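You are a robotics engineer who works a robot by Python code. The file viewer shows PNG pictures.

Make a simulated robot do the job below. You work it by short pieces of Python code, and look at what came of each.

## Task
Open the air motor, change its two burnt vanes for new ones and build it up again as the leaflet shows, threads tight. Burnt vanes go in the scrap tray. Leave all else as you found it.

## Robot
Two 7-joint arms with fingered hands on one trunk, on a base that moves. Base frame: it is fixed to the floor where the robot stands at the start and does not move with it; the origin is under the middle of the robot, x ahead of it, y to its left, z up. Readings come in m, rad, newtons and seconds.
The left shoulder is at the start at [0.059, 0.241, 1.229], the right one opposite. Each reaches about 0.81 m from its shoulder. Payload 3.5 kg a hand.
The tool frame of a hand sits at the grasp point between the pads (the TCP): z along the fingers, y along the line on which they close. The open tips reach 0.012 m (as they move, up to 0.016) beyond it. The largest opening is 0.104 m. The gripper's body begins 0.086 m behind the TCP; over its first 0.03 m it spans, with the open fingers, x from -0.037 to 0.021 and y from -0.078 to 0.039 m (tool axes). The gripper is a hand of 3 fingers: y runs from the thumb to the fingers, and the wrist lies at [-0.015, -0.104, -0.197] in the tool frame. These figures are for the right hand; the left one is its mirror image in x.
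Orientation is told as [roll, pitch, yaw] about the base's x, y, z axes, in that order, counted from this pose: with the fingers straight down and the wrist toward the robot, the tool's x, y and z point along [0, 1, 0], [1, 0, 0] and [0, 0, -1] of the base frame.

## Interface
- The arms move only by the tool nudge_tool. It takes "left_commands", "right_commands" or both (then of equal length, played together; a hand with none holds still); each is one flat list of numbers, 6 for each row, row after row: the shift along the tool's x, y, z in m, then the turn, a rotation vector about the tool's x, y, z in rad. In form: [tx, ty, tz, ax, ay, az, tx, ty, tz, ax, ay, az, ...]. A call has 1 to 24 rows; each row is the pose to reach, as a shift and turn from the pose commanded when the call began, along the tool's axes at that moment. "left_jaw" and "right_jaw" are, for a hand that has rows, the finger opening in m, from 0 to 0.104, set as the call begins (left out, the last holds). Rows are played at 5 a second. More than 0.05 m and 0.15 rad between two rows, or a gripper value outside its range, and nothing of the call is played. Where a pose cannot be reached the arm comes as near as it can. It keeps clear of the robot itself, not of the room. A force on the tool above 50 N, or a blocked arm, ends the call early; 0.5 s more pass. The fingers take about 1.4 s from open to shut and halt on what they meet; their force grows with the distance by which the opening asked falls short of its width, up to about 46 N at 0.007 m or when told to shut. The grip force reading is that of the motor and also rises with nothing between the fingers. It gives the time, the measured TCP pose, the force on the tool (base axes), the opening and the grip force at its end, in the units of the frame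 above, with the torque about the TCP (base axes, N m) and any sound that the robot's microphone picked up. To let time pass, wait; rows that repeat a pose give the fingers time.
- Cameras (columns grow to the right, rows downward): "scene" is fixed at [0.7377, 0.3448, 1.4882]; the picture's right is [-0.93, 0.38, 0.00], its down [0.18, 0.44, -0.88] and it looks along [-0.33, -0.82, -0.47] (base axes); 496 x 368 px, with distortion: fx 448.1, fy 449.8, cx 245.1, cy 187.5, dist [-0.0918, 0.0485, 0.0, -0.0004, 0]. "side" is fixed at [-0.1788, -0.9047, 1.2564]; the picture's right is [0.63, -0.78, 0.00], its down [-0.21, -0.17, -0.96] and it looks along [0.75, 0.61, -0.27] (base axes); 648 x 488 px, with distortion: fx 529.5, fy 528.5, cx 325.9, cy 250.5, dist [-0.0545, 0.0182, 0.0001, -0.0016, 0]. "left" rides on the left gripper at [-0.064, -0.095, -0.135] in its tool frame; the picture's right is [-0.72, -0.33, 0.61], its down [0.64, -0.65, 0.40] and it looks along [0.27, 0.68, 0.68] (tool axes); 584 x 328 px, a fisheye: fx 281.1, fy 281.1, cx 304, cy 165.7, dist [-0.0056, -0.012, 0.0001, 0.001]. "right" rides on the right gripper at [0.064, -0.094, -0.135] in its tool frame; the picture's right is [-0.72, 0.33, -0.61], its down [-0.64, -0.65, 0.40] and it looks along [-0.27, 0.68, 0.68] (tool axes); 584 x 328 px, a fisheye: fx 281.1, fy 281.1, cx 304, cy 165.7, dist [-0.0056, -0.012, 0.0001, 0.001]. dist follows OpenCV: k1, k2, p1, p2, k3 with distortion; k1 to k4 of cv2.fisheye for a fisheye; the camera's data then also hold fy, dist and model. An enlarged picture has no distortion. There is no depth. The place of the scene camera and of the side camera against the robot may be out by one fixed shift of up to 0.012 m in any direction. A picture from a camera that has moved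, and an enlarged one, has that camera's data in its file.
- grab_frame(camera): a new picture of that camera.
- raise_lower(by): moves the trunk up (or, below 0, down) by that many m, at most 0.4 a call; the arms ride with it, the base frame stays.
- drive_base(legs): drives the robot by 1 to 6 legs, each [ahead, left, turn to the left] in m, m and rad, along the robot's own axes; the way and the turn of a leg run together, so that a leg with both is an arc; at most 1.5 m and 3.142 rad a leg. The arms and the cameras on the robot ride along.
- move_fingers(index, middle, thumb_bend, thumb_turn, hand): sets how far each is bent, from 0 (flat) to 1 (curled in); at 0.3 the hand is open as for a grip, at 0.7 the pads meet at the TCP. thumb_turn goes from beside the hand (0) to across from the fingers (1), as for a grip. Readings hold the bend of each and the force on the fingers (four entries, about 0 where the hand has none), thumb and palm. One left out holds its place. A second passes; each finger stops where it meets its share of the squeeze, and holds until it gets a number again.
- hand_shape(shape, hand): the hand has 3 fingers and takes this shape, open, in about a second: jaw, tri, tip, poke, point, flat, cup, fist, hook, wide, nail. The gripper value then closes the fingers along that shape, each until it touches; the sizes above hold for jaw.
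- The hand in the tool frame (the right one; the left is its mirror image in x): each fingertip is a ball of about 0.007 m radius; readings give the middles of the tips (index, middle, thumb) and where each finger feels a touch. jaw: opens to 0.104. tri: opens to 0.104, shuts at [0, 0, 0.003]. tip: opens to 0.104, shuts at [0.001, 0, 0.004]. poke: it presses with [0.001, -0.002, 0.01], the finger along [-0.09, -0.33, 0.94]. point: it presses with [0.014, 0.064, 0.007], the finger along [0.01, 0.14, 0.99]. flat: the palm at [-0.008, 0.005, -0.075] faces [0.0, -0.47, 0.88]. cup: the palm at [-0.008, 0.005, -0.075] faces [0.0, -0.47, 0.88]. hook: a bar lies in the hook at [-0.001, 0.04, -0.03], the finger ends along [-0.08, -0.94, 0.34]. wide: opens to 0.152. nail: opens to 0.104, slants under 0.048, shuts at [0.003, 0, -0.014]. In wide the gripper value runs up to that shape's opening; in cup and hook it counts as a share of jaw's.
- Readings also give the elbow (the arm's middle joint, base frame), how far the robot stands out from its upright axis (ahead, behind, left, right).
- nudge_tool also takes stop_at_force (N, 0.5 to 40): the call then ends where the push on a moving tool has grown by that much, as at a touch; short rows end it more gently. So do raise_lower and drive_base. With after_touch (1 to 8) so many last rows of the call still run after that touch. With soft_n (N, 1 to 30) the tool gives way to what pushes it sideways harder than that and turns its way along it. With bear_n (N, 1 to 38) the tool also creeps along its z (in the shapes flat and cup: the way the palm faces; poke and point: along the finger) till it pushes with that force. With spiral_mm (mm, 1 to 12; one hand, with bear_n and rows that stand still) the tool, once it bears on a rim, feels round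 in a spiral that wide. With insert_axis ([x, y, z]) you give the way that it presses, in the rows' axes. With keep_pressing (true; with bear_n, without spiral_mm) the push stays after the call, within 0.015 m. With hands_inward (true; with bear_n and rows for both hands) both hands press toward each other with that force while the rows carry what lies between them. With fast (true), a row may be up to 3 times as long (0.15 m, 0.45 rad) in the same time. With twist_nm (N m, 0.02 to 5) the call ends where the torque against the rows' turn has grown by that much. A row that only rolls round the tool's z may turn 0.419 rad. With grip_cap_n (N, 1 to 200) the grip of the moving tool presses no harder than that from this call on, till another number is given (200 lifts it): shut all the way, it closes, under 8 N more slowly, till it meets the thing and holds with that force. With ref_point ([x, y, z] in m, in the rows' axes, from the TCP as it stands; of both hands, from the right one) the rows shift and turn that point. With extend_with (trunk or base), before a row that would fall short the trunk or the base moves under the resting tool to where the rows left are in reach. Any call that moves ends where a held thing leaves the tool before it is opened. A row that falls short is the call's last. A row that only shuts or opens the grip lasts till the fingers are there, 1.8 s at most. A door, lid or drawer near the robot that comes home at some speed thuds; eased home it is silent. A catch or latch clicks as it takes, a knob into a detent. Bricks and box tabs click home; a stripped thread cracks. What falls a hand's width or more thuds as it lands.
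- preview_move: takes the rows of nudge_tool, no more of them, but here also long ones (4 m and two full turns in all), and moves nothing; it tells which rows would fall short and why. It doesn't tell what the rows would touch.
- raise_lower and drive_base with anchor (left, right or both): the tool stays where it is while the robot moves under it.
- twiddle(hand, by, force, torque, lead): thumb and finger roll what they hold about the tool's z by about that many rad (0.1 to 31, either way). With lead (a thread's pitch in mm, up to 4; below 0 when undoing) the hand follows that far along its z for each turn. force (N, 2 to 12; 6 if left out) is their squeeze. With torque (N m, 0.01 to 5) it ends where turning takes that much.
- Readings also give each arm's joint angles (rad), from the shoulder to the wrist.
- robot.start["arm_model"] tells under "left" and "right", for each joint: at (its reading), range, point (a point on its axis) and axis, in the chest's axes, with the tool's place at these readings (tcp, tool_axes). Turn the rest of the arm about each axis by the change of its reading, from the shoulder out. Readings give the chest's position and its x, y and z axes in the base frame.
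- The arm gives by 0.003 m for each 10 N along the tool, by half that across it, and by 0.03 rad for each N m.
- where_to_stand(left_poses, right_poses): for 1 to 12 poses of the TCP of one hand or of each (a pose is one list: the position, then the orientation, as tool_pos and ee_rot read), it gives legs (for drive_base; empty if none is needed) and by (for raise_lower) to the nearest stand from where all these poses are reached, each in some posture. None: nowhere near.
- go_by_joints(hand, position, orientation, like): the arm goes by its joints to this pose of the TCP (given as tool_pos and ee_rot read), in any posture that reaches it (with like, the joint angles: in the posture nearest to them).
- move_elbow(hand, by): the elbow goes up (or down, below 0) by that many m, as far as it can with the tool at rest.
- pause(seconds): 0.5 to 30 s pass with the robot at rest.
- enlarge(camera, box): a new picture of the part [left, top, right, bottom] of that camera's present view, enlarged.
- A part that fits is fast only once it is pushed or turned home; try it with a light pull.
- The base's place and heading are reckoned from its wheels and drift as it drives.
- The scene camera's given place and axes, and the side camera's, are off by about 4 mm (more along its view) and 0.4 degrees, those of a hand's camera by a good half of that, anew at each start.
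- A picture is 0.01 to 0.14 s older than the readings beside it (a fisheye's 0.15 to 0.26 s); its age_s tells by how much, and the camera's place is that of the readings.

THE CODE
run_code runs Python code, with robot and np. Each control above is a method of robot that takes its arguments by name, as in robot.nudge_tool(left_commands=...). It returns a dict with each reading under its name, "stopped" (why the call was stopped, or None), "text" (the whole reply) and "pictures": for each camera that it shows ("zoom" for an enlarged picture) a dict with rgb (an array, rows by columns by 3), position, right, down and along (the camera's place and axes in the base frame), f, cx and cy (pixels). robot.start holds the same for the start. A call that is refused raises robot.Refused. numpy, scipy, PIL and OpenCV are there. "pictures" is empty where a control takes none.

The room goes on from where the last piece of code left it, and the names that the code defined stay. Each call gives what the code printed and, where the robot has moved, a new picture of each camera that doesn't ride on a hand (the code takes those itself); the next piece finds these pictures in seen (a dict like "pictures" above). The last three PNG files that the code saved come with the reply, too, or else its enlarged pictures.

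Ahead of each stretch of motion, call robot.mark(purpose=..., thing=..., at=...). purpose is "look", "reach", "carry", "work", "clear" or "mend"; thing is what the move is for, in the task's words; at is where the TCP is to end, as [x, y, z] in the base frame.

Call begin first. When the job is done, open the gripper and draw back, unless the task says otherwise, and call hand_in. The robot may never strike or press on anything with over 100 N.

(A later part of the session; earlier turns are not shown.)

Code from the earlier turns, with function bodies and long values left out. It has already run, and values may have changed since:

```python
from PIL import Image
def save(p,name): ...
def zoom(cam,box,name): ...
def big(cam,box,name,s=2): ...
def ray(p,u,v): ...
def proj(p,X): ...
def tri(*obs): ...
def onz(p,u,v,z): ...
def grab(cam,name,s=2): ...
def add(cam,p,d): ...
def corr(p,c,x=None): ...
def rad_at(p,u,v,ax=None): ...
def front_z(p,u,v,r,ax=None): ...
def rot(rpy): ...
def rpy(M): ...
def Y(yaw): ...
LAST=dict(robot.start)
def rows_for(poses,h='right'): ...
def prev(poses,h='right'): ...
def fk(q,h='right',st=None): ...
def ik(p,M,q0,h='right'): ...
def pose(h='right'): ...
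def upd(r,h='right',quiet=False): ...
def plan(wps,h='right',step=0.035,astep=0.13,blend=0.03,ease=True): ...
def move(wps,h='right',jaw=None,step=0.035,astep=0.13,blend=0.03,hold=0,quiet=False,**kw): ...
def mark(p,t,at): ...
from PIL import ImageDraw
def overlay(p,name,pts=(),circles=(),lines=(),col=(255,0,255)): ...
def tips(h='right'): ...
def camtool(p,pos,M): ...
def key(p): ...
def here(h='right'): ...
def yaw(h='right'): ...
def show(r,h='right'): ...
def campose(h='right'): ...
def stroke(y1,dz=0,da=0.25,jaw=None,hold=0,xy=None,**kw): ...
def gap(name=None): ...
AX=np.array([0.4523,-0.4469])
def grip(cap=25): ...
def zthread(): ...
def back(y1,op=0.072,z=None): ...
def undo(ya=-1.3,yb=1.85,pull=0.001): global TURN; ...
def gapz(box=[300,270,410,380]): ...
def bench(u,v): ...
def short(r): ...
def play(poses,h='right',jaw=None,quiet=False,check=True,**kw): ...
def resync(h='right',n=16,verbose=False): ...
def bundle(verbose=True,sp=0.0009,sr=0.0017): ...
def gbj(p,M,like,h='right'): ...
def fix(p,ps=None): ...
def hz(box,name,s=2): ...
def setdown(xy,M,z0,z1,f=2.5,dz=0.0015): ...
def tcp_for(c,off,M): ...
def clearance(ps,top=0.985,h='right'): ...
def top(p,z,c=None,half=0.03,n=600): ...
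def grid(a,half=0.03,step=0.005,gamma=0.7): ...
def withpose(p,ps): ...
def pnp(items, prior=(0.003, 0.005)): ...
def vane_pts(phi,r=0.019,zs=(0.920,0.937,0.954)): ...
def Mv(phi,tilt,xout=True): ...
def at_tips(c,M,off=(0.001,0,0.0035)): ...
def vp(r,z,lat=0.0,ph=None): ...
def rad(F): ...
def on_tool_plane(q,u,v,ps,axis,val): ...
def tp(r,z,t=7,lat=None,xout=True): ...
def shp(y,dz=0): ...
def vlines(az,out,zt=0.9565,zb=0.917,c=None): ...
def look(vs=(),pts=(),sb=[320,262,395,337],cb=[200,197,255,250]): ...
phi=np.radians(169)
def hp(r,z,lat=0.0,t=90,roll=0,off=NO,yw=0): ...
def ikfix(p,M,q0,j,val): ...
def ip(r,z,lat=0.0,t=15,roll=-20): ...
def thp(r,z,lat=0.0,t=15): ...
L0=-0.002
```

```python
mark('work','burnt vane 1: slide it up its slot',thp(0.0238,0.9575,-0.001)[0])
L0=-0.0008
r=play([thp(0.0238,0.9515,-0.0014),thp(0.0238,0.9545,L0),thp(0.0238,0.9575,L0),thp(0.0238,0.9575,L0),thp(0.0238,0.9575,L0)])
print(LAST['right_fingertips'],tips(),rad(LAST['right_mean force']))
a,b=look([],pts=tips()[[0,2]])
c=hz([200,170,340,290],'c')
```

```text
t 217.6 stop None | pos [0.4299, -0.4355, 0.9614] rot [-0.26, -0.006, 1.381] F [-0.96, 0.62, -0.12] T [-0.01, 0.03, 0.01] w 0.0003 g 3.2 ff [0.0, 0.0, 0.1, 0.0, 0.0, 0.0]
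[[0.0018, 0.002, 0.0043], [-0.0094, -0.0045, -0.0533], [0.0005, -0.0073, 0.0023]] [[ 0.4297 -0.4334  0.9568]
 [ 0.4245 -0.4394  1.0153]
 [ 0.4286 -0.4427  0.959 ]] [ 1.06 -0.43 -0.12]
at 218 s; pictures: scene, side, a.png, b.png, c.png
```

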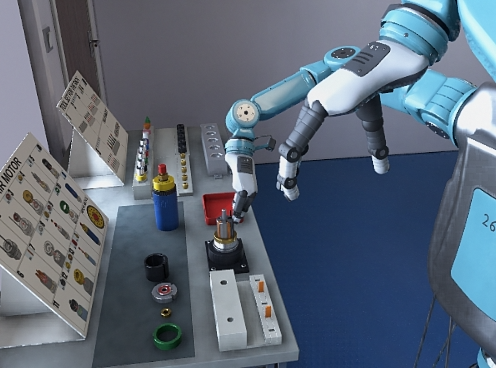

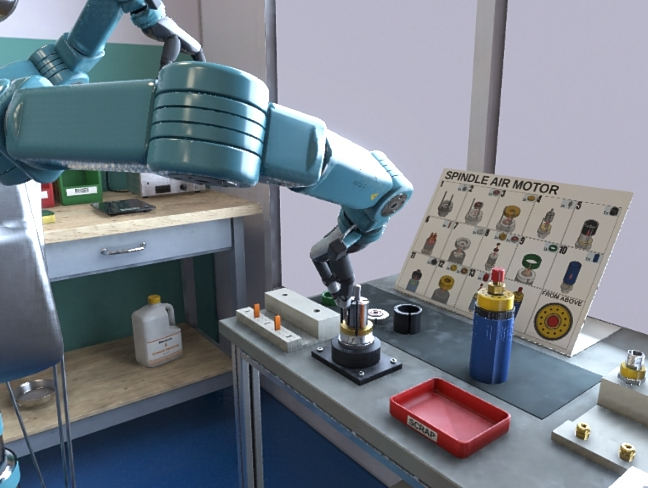

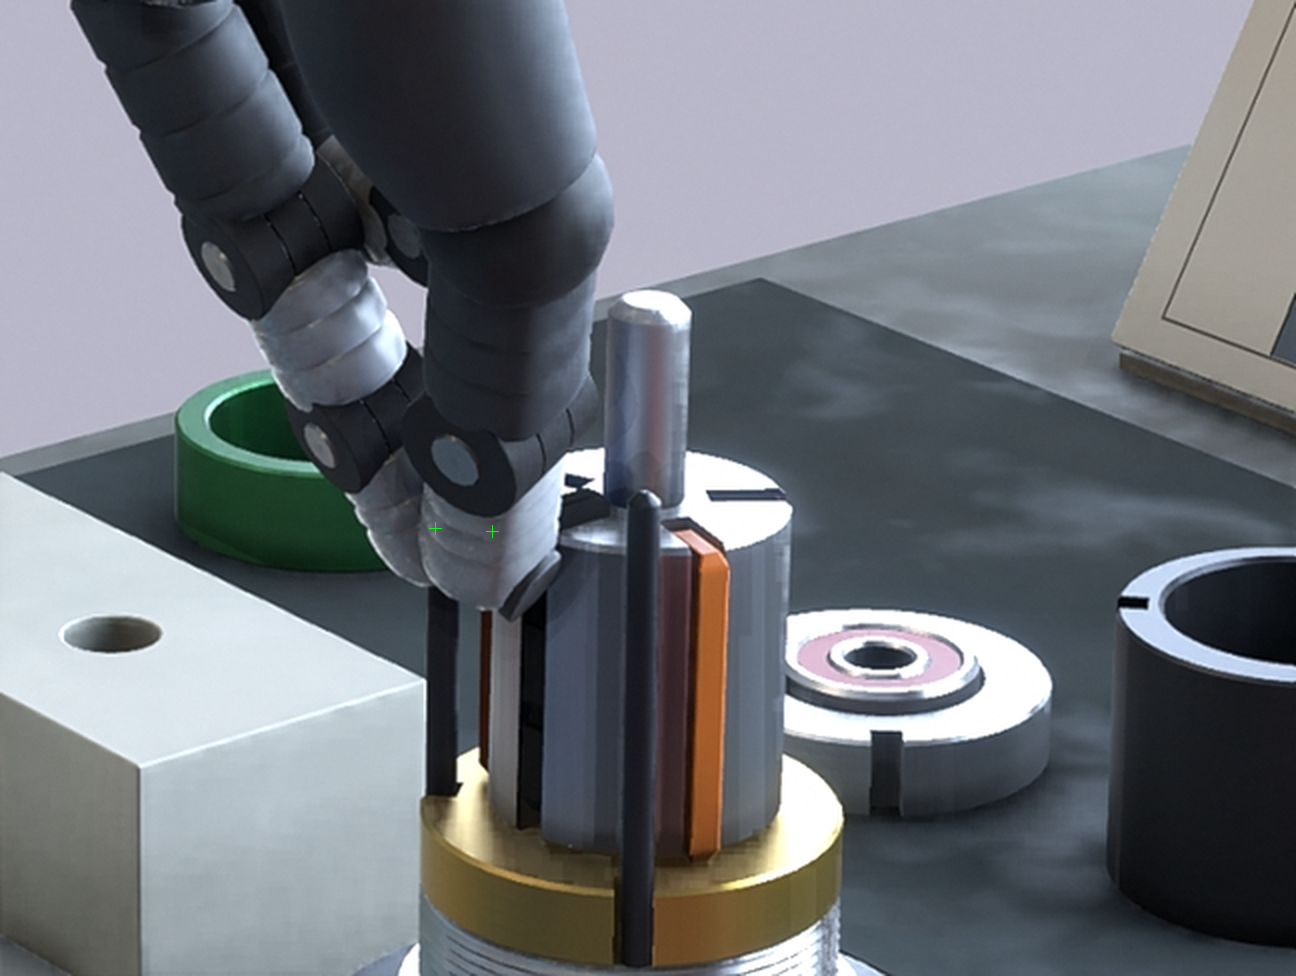

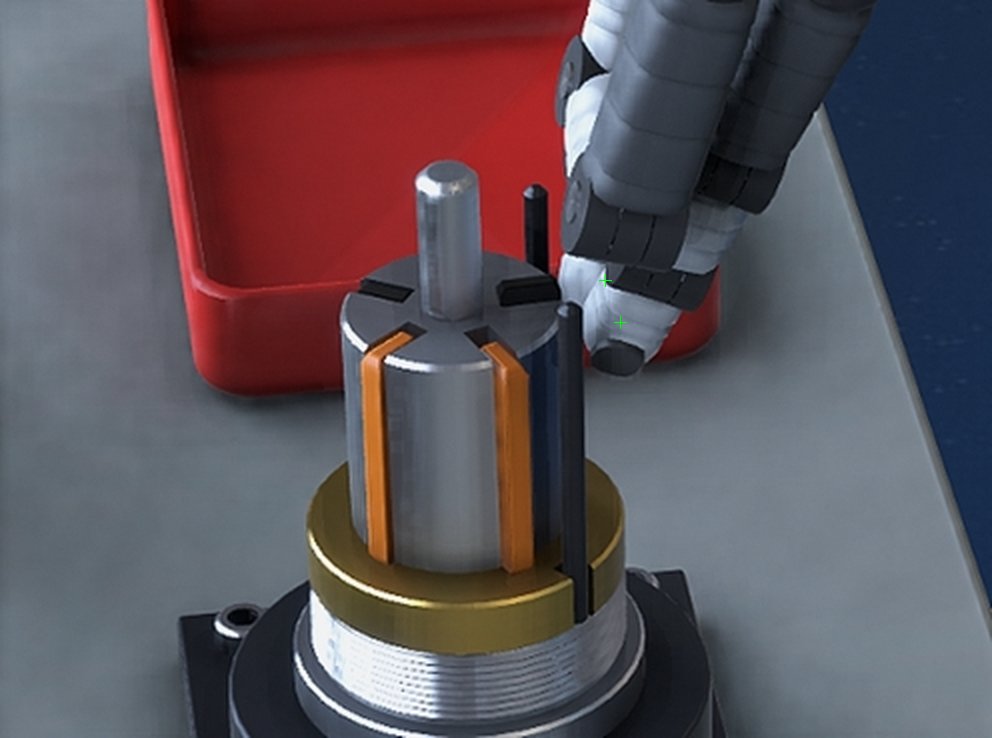

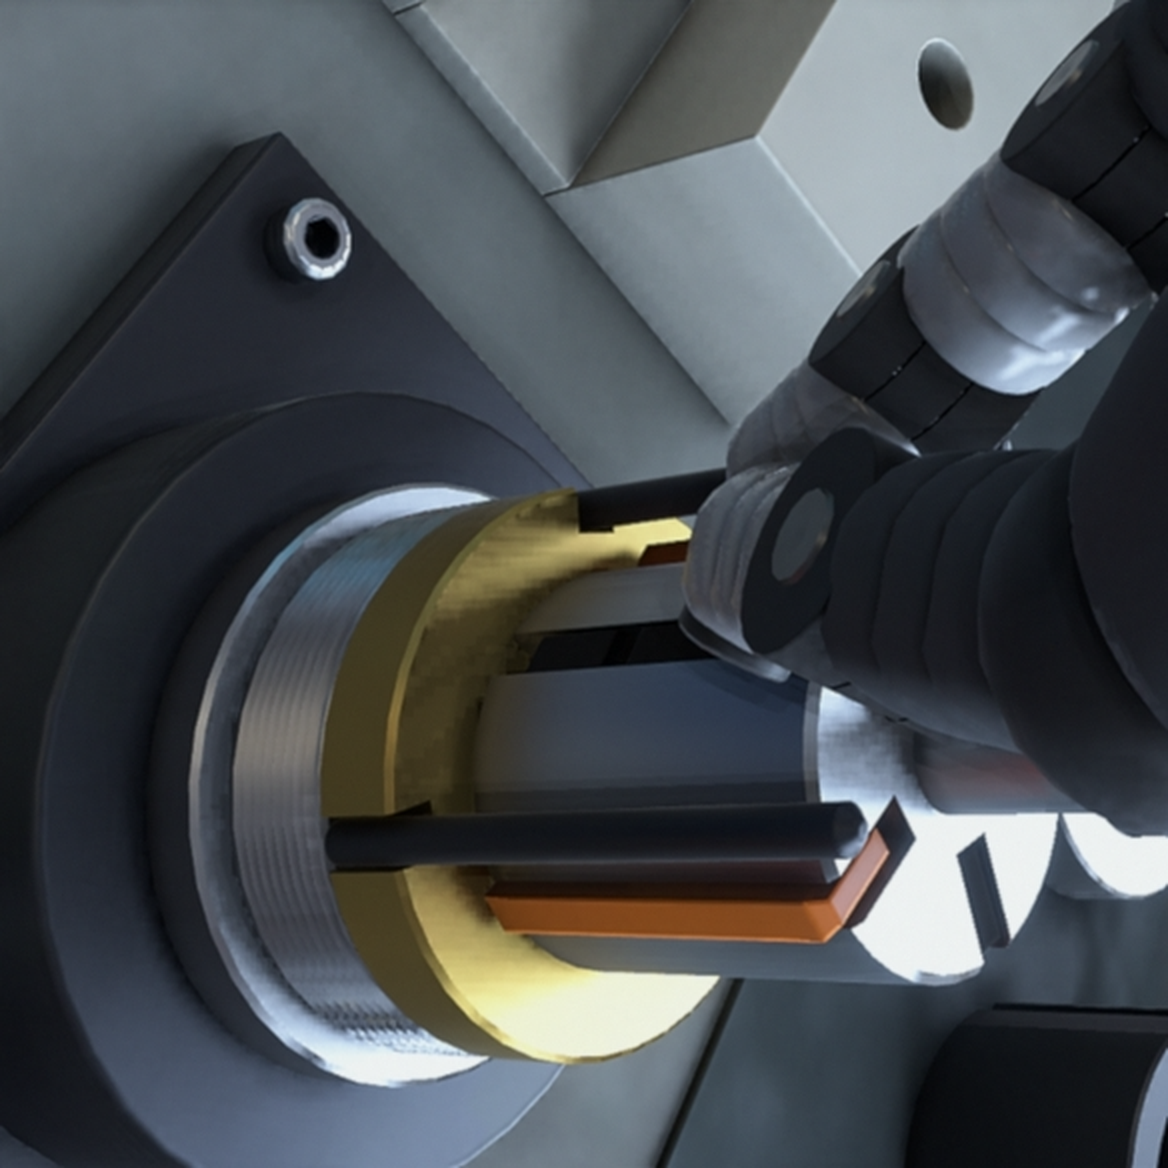

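```python
a0=corr(big('side',[338,292,366,328],'a0'),'side')
r=play([thp(0.0232,0.9585,L0),thp(0.0228,0.9605,L0),thp(0.0226,0.9618,L0),thp(0.0226,0.9618,L0),thp(0.0226,0.9618,L0)])
print(LAST['right_fingertips'],tips(),rad(LAST['right_mean force']))
a,b=look([],pts=tips()[[0,2]])
c=hz([200,170,340,290],'c')
```

```text
t 219.0 stop None | pos [0.4323, -0.4366, 0.9648] rot [-0.26, -0.006, 1.381] F [-1.14, 0.56, -0.11] T [0.0, 0.0, 0.01] w 0.0003 g 2.5 ff [0.1, 0.1, 0.1, 0.1, 0.0, 0.0]
[[0.0018, 0.002, 0.0043], [-0.0094, -0.0045, -0.0533], [0.0005, -0.0073, 0.0023]] [[ 0.4321 -0.4345  0.9602]
 [ 0.4269 -0.4405  1.0187]
 [ 0.431  -0.4438  0.9624]] [ 1.23 -0.33 -0.11]
at 219 s; pictures: scene, side, a.png, b.png, c.png
```

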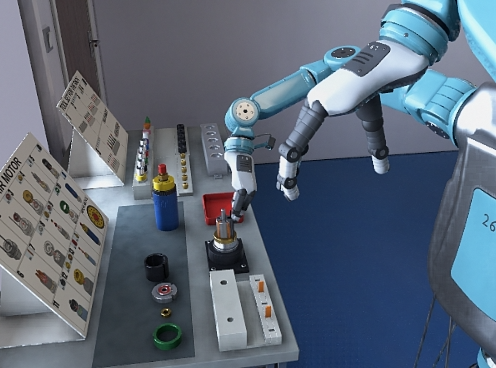

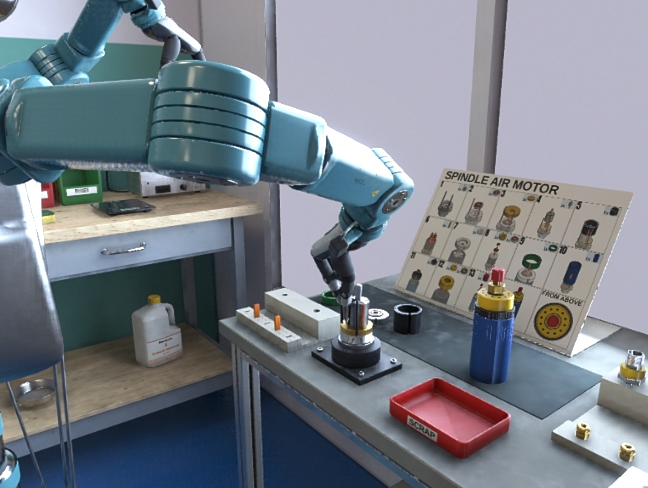

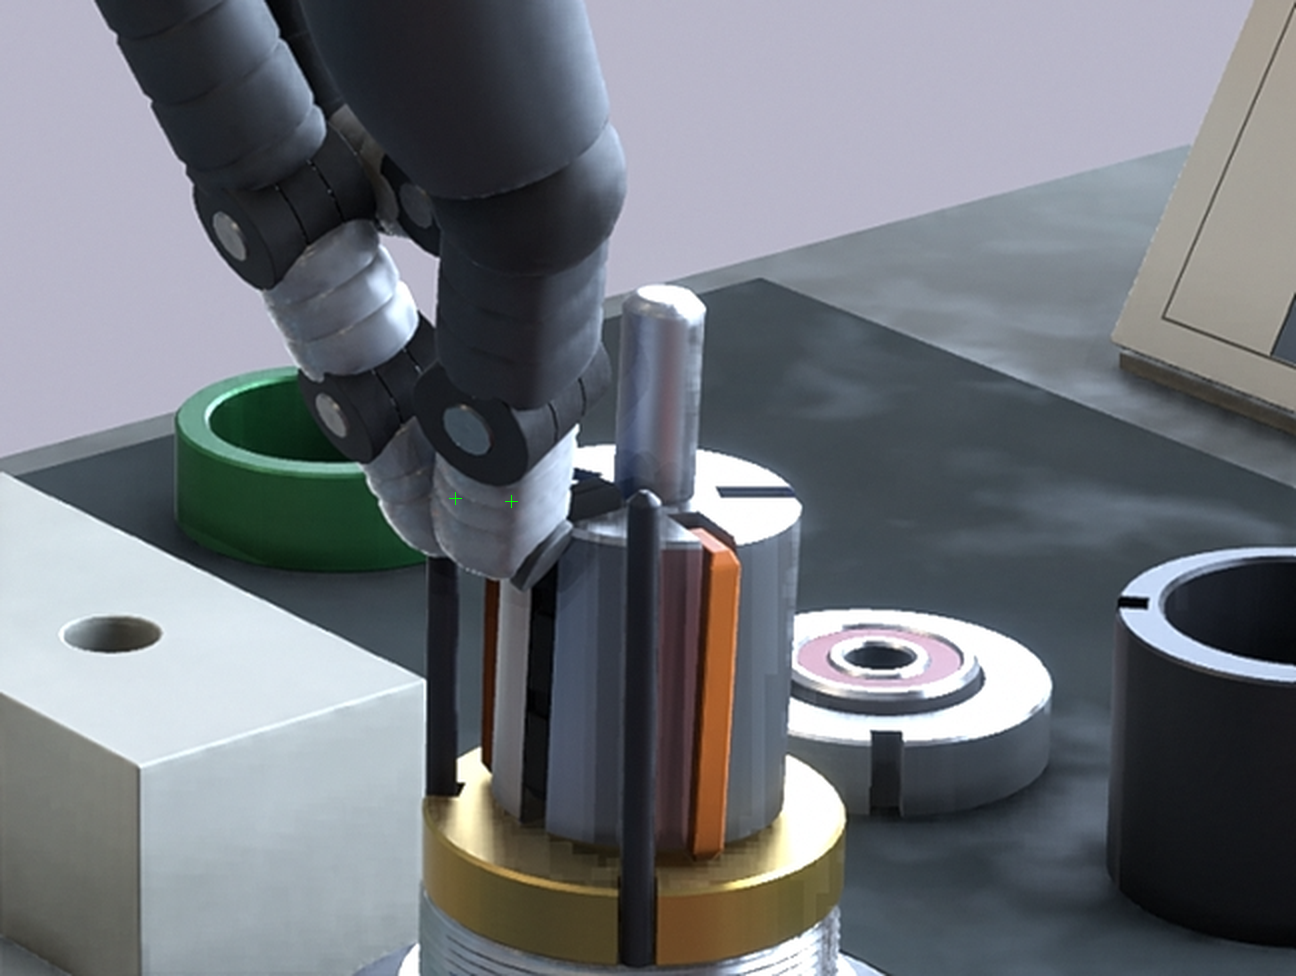

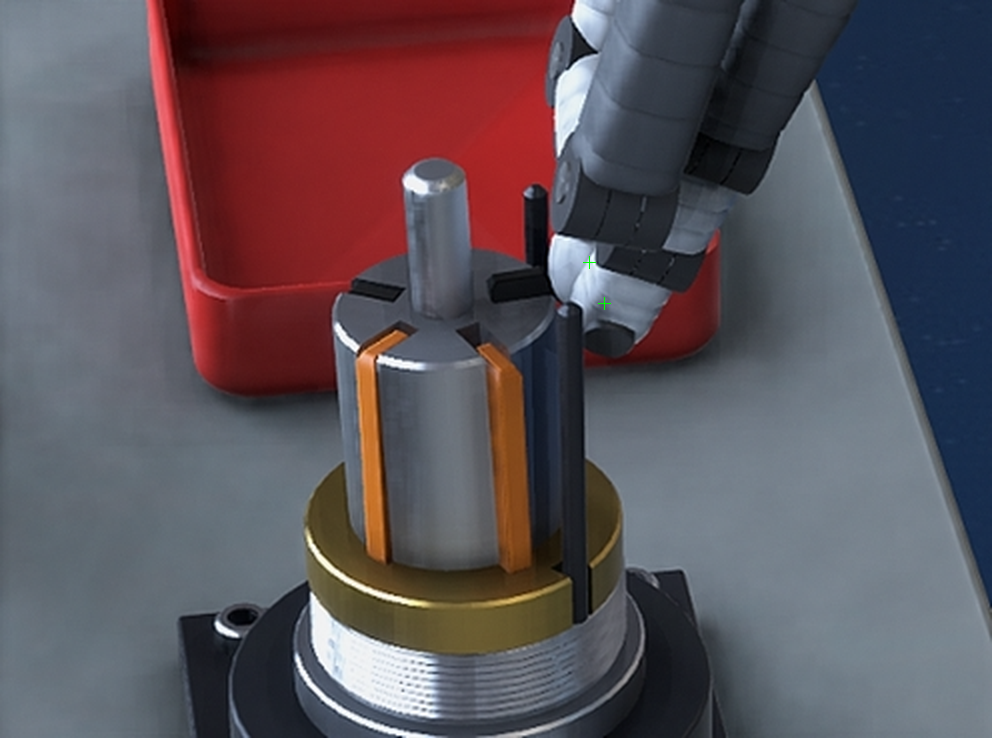

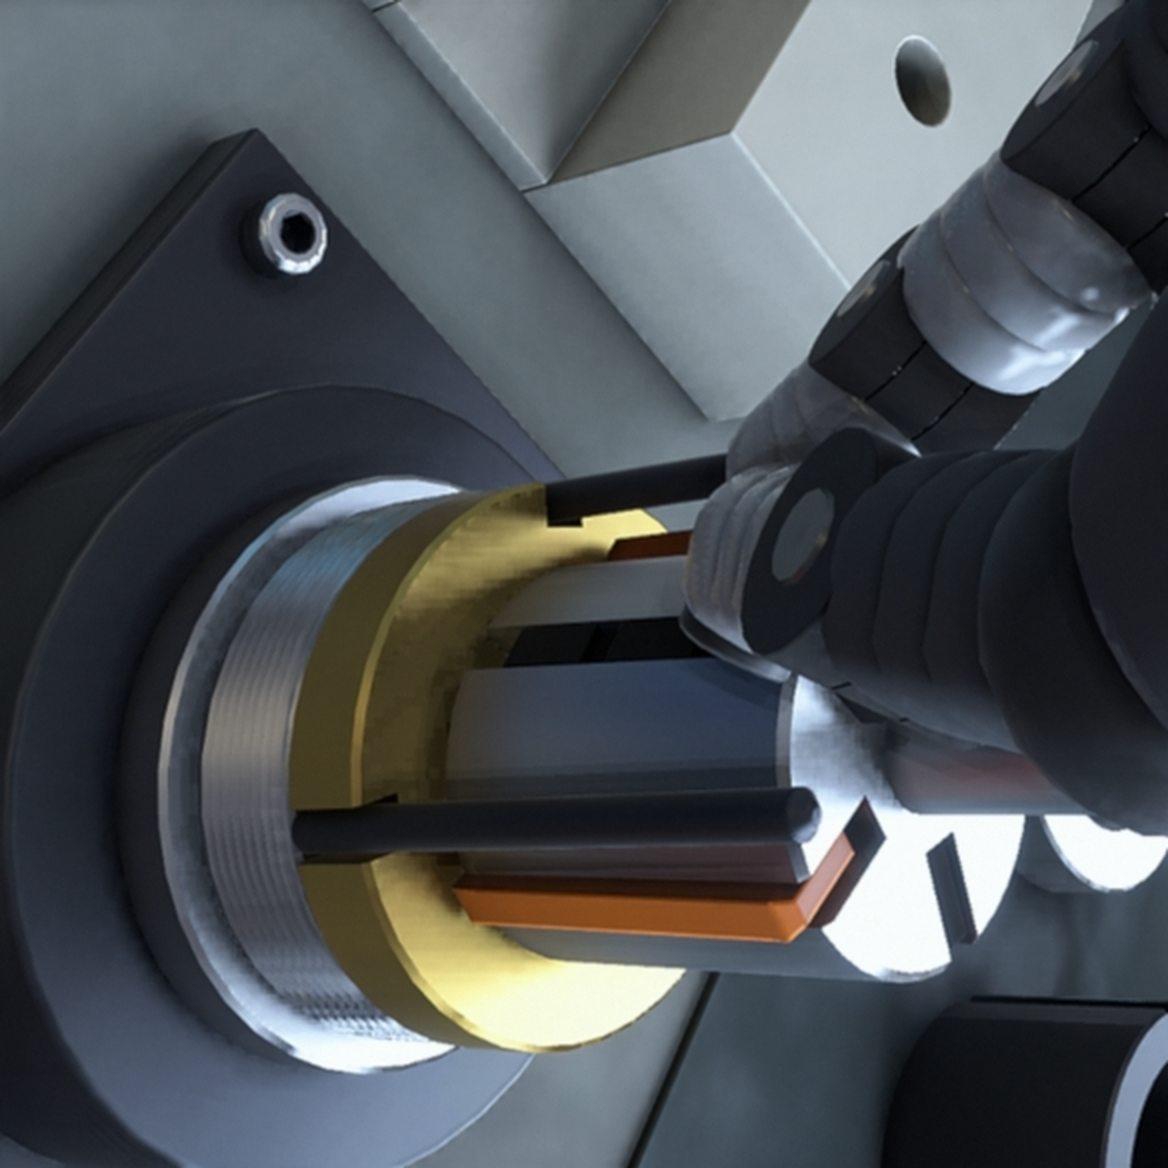

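```python
PO2=(0.001,-0.0018,0.0038)
def sp(r,z,lat=0.0,t=50):
    M=Mv(phi,np.radians(t),True); return (at_tips(vp(r,z,lat),M,PO2),M)
mark('mend','burnt vane 1 (tip the rotor away from it and pinch)',sp(0.019,0.951)[0])
r=play([thp(0.0236,0.960,L0),thp(0.0255,0.957,L0),thp(0.029,0.955,L0),sp(0.032,0.954,-0.003,22),sp(0.033,0.953,-0.002,30),sp(0.033,0.952,-0.001,38),sp(0.032,0.9515,-0.0005,45),sp(0.031,0.951,0,50)])
r=play([sp(0.030,0.951),sp(0.029,0.951),sp(0.029,0.951),sp(0.029,0.951)],jaw=0.006,grip_cap_n=1)
print(LAST['right_fingertips'],tips(),LAST['right_joint angles'])
a,b=look([(169.5,0.0)],pts=tips()[[0,2]])
c=hz([200,170,340,290],'c')
```

```text
t 221.4 stop None | pos [0.421, -0.439, 0.9548] rot [-0.876, -0.001, 1.379] F [-0.2, 0.3, -1.1] T [-0.01, -0.03, 0.01] w 0.0003 g 2.5 ff [0.1, 0.0, 0.0, 0.0, 0.0, 0.0]
t 222.8 stop None | pos [0.4219, -0.4389, 0.9554] rot [-0.874, -0.001, 1.381] F [0.44, -0.1, 0.0] T [-0.01, 0.0, 0.01] w 0.0078 g 0.2 ff [0.1, 0.0, 0.0, 0.0, 0.0, 0.0]
[[0.0008, 0.0103, 0.0041], [-0.0098, -0.0038, -0.0469], [0.0, -0.0108, 0.0026]] [[ 0.4264 -0.4293  0.9522]
 [ 0.392  -0.4371  0.993 ]
 [ 0.4218 -0.4499  0.9537]] [-0.709, 1.094, 0.634, 1.979, 1.909, -0.637, -1.986]
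at 223 s; pictures: scene, side, a.png, b.png, c.png
```

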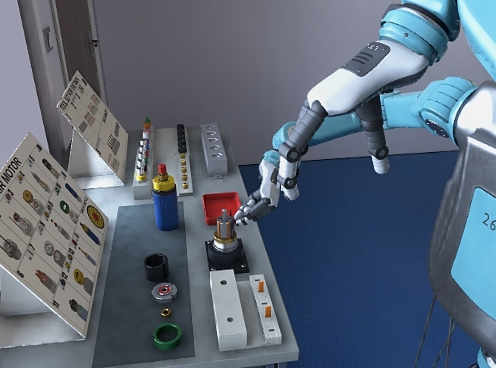

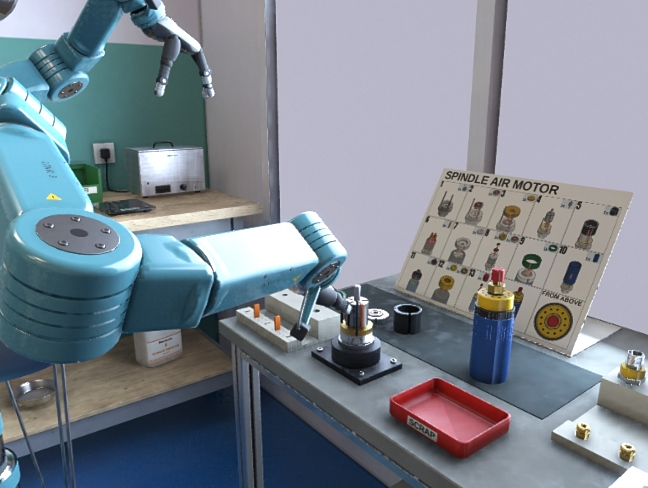

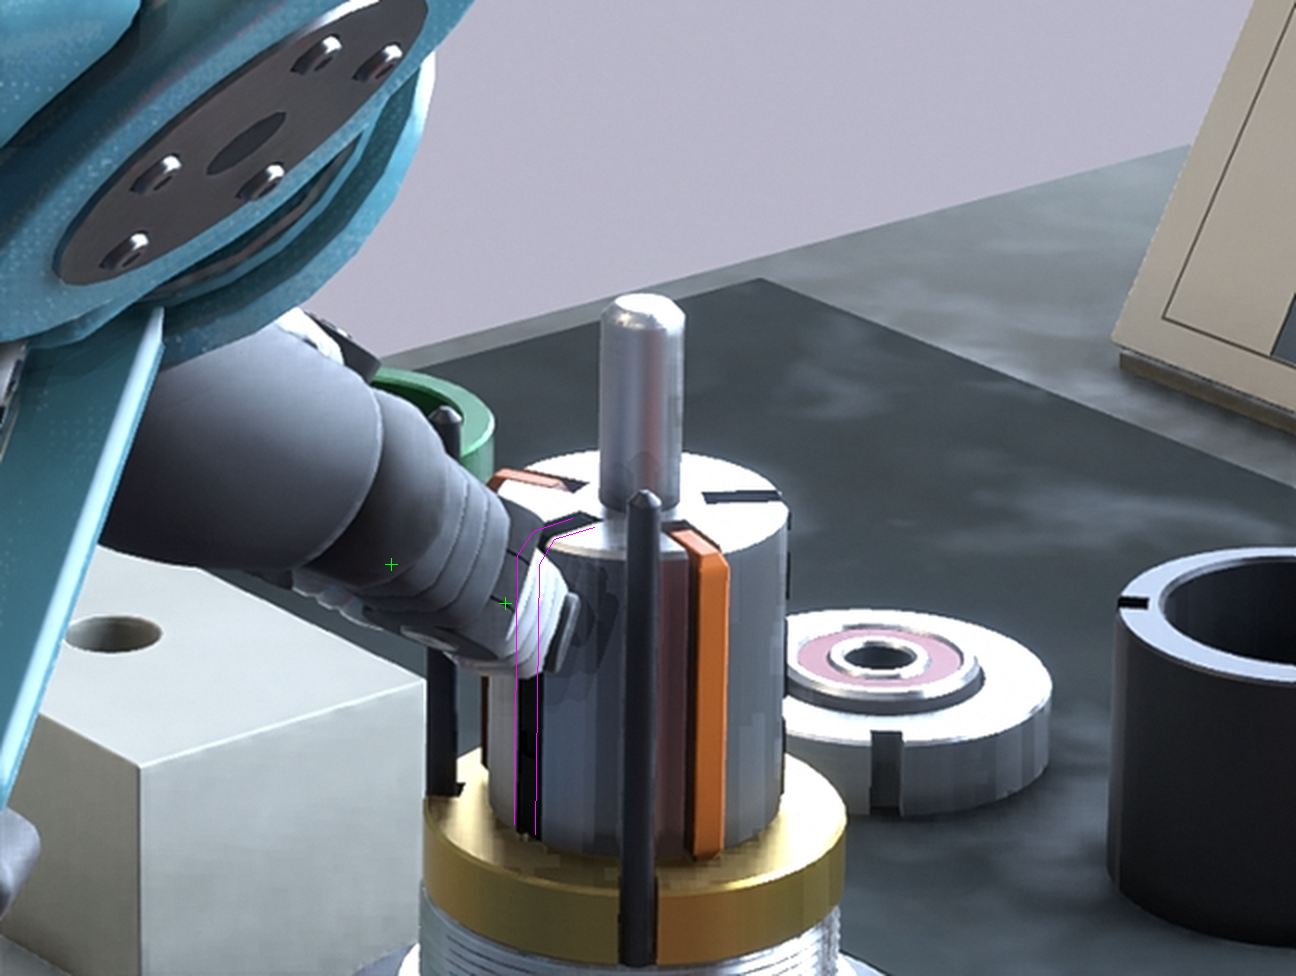

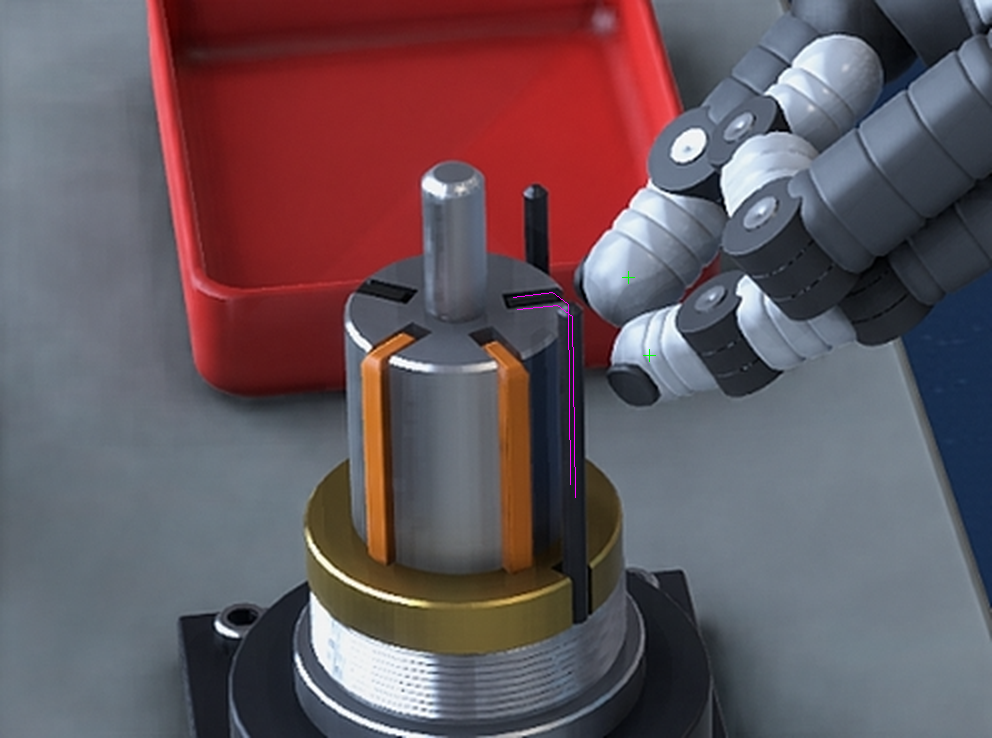

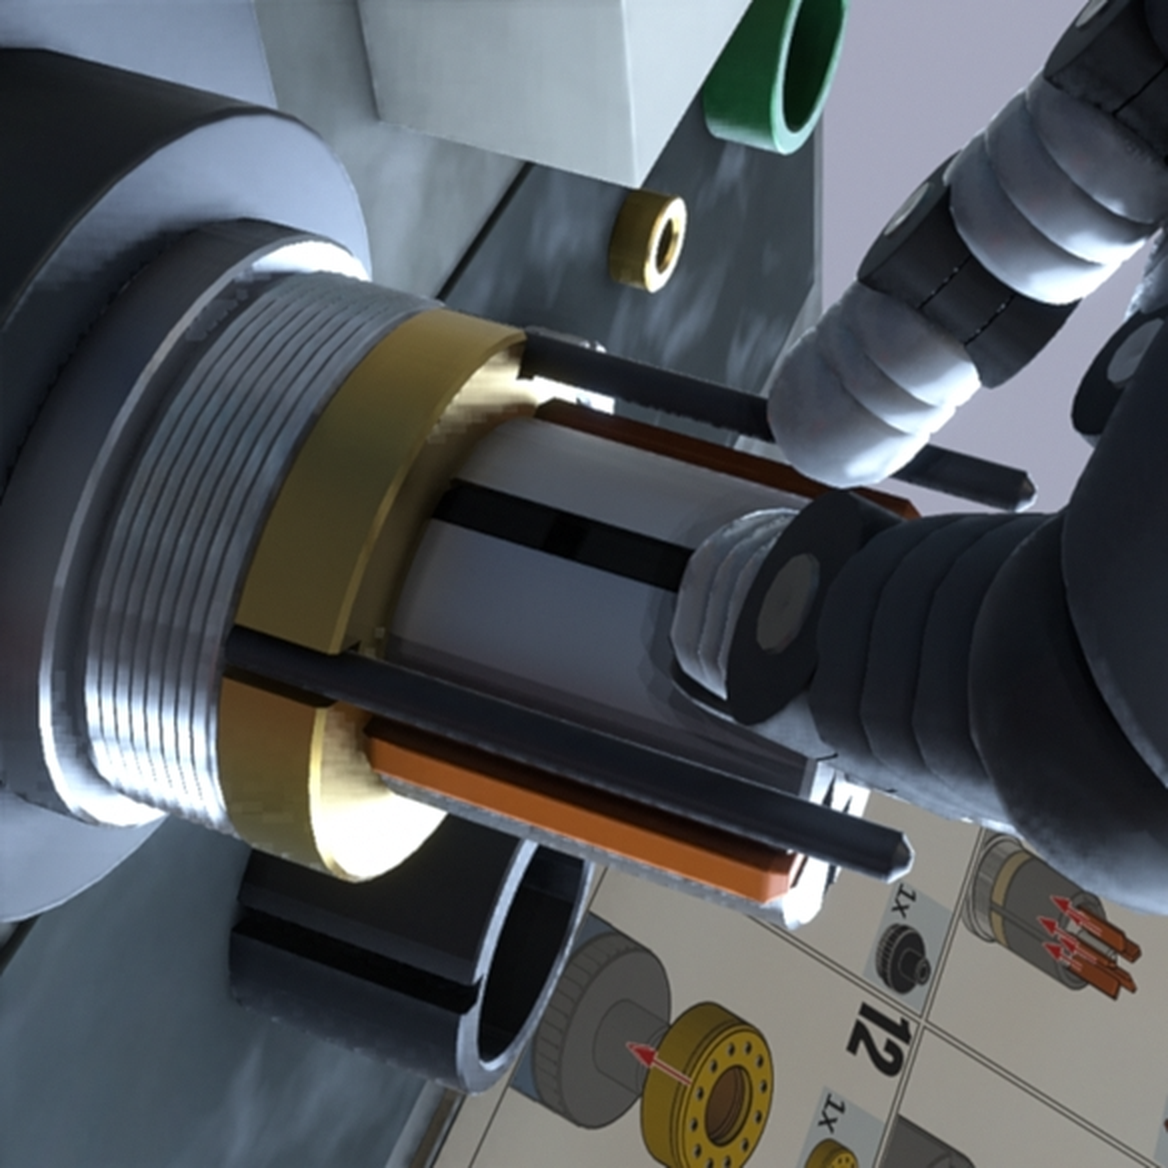

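```python
b=corr(big('scene',[214,208,238,238],'b'),'scene'); a=corr(big('side',[338,292,376,332],'a'),'side')
im=top(b,0.9565,half=0.028,n=840); im=Image.fromarray(im); d=ImageDraw.Draw(im)
def tpx(X,c=AX,half=0.028,n=840): return ((c[1]+half-X[1])/(2*half)*(n-1),(c[0]+half-X[0])/(2*half)*(n-1))
for rr in (0.018,0.022):
    d.line([tpx(AX+rr*np.array([np.cos(t),np.sin(t)])) for t in np.linspace(0,6.29,90)],fill=(0,255,0))
im.save('c.png')
overlay(b,'b',lines=sum([vlines(*v) for v in ((97,0.003),(25,0.004),(313,0.001))],[]))
overlay(a,'a',lines=sum([vlines(*v) for v in ((241,0.002),(97,0.003),(313,0.001))],[]))
```

```text
at 223 s; pictures: c.png, b.png, a.png
```

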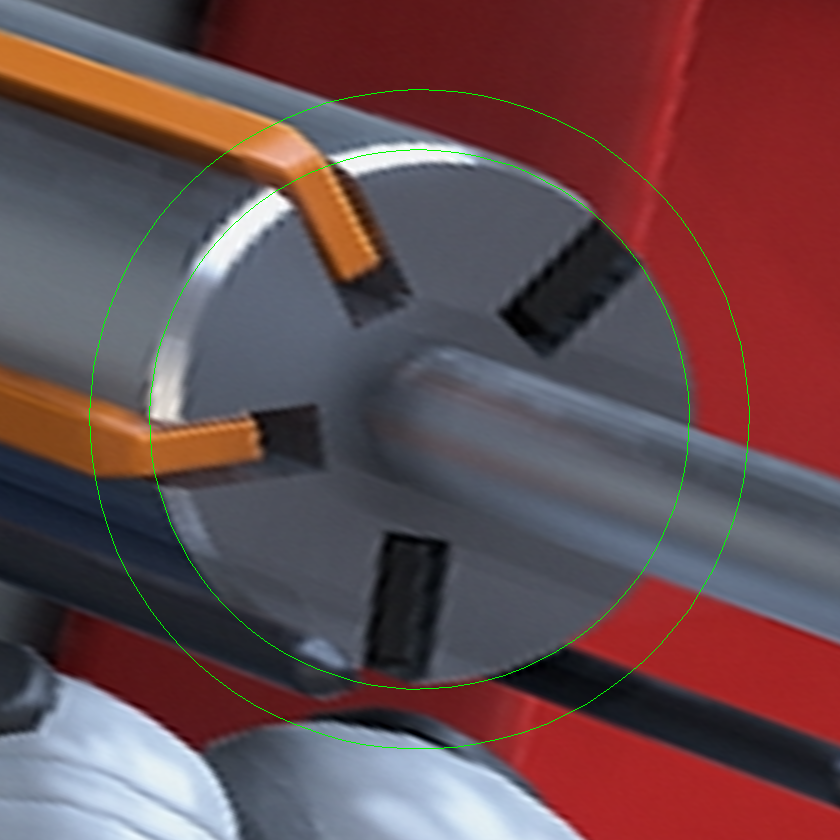

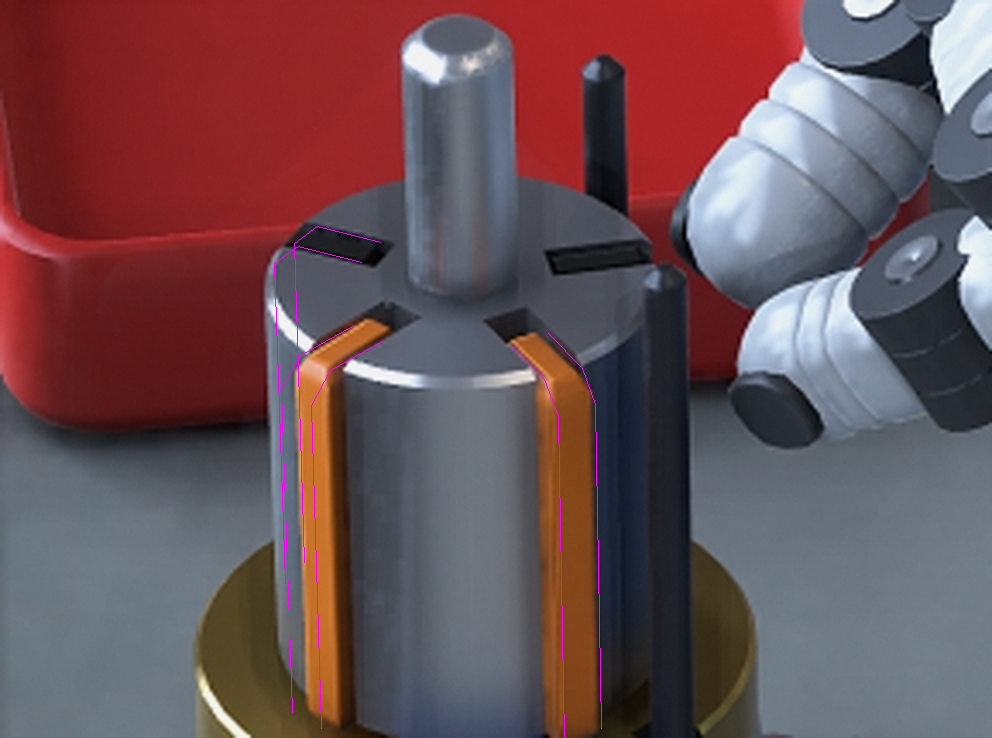

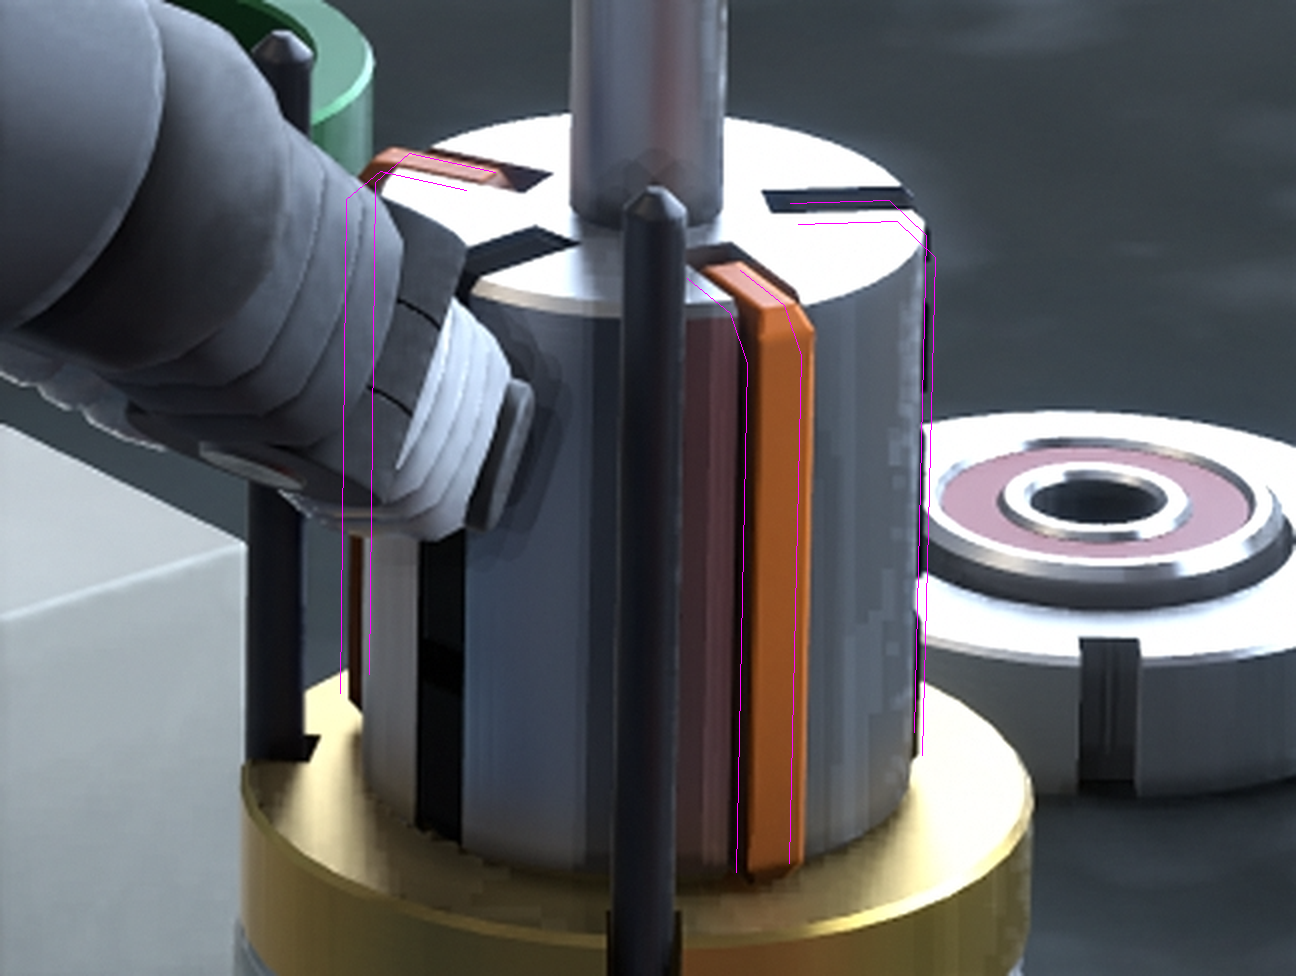

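```python
SH=np.array([0.4526,-0.4472,0.976])
def shq(y,d=(0,0,0)): return (at_tips(SH+np.array(d),Y(y),(0.001,-0.0018,0.0035)),Y(y))
mark('reach','rotor shaft',shq(0.45)[0])
r=move([sp(0.034,0.975,0,38),shq(0.7,(-0.008,0.001,0.019)),shq(0.45,(0,0,0.014)),shq(0.45)],jaw=0.02,step=0.012,astep=0.13,blend=0.008,grip_cap_n=10)
a,b=look([],pts=tips()[[0,2]])
print(tips(),LAST['right_joint angles'])
```

```text
t 226.1 stop None | pos [0.4554, -0.4485, 0.9811] rot [0.001, -0.001, 0.453] F [-0.4, 0.2, 0.5] T [-0.02, -0.02, 0.01] w 0.021 g 0.0 ff [0.0, 0.0, 0.0, 0.0, 0.1, 0.0]
[[ 0.4701 -0.4416  0.9769]
 [ 0.4563 -0.459   1.028 ]
 [ 0.4396 -0.456   0.9778]] [-0.787, 1.604, 0.709, 1.773, 1.749, -0.761, -0.321]
at 226 s; pictures: scene, side, a.png, b.png
```

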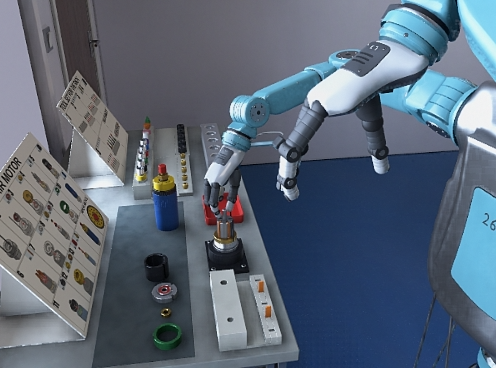

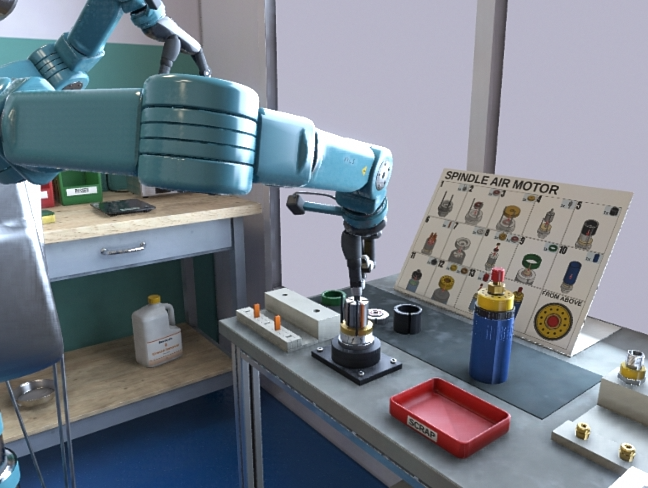

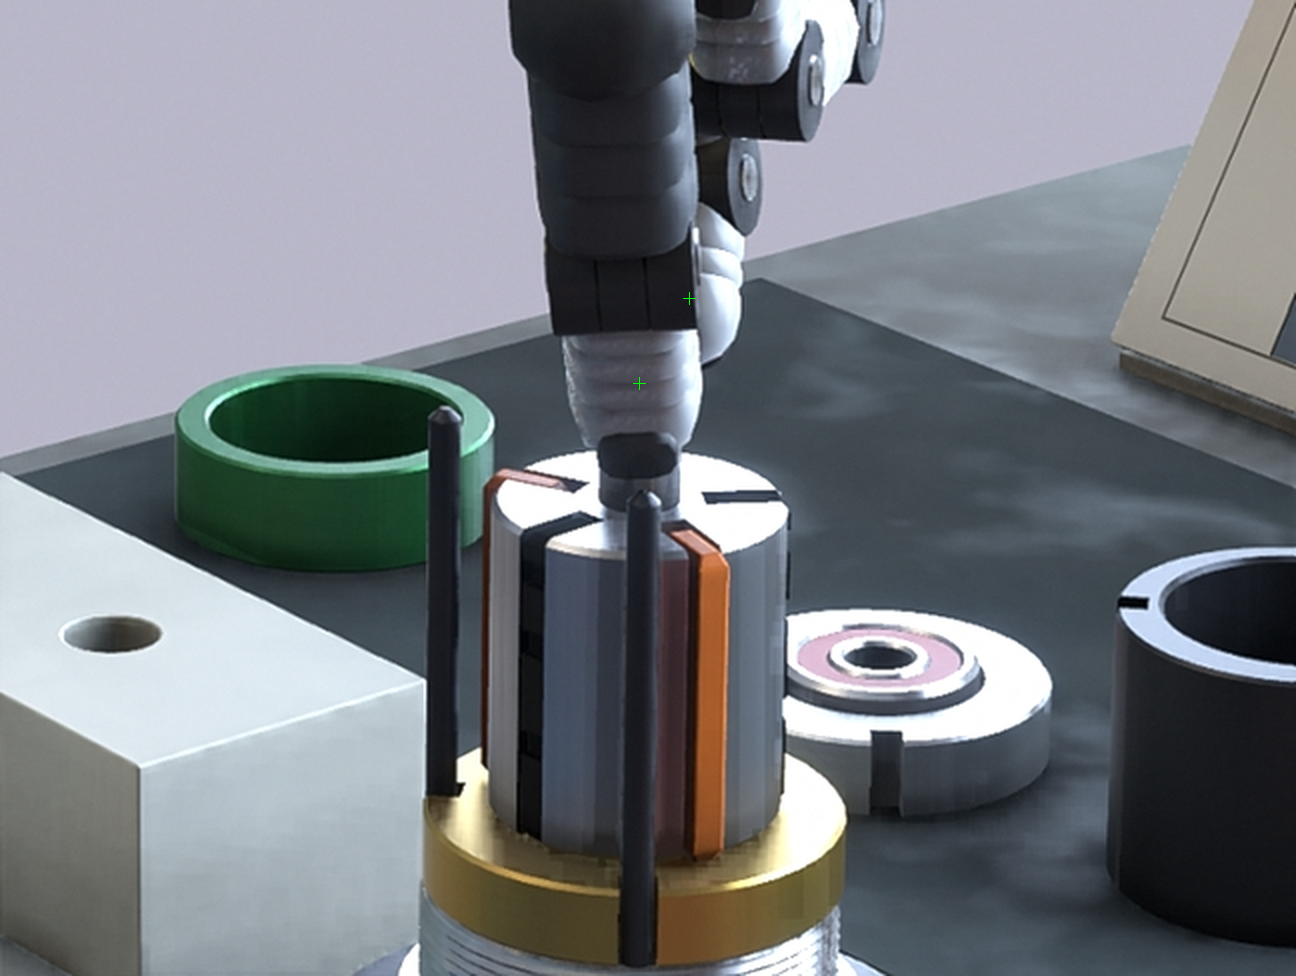

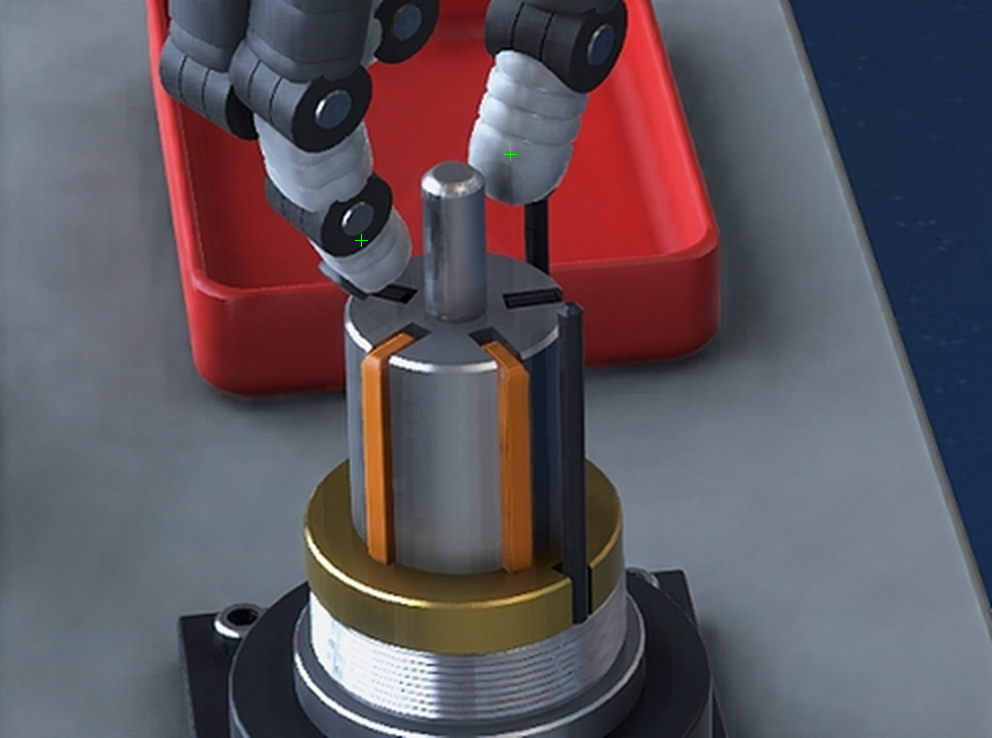

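```python
SH=SH+np.array([-0.0015,0.0017,0])
r=play([shq(0.45),shq(0.45)],jaw=0.0,grip_cap_n=11)
print(LAST['right_fingertips'],LAST.get('right_touch'))
def pull(az,d): return (d*np.cos(np.radians(az)),d*np.sin(np.radians(az)),0.25*d)
mark('work','rotor shaft: turn burnt vane 2 to the open side',shq(1.25,pull(335,0.005))[0])
r=play([shq(0.47,pull(325,0.002)),shq(0.52,pull(325,0.004)),shq(0.62,pull(327,0.005)),shq(0.78,pull(330,0.005)),shq(0.94,pull(333,0.005)),shq(1.10,pull(336,0.005)),shq(1.25,pull(340,0.005)),shq(1.25,pull(340,0.005)),shq(1.25,pull(340,0.005))],stop_at_force=7)
a,b=look([],pts=tips()[[0,2]])
```

```text
t 227.0 stop None | pos [0.454, -0.4461, 0.9801] rot [0.001, -0.001, 0.453] F [-0.3, -0.5, 1.0] T [-0.01, 0.0, -0.02] w 0.006 g 5.5 ff [1.2, 0.0, 0.0, 0.0, 1.6, 0.1]
    {'right_touch': [[-0.0004, 0.0041, 0.0041], None, [0.0001, -0.0065, 0.0034]]}
[[0.0005, 0.01, 0.0042], [-0.0098, -0.0038, -0.0469], [-0.0001, -0.0119, 0.0026]] [[-0.0004, 0.0041, 0.0041], None, [0.0001, -0.0065, 0.0034]]
t 229.2 stop None | pos [0.4571, -0.4464, 0.9812] rot [0.002, -0.003, 1.247] F [-1.83, -0.4, -0.26] T [0.0, 0.03, -0.01] w 0.0067 g 4.9 ff [3.6, 0.0, 0.0, 0.1, 4.8, 0.1]
    {'right_touch': [[0.0012, 0.0028, 0.0028], None, [0.0003, -0.0059, 0.0027]]}
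at 229 s; pictures: scene, side, a.png, b.png
```

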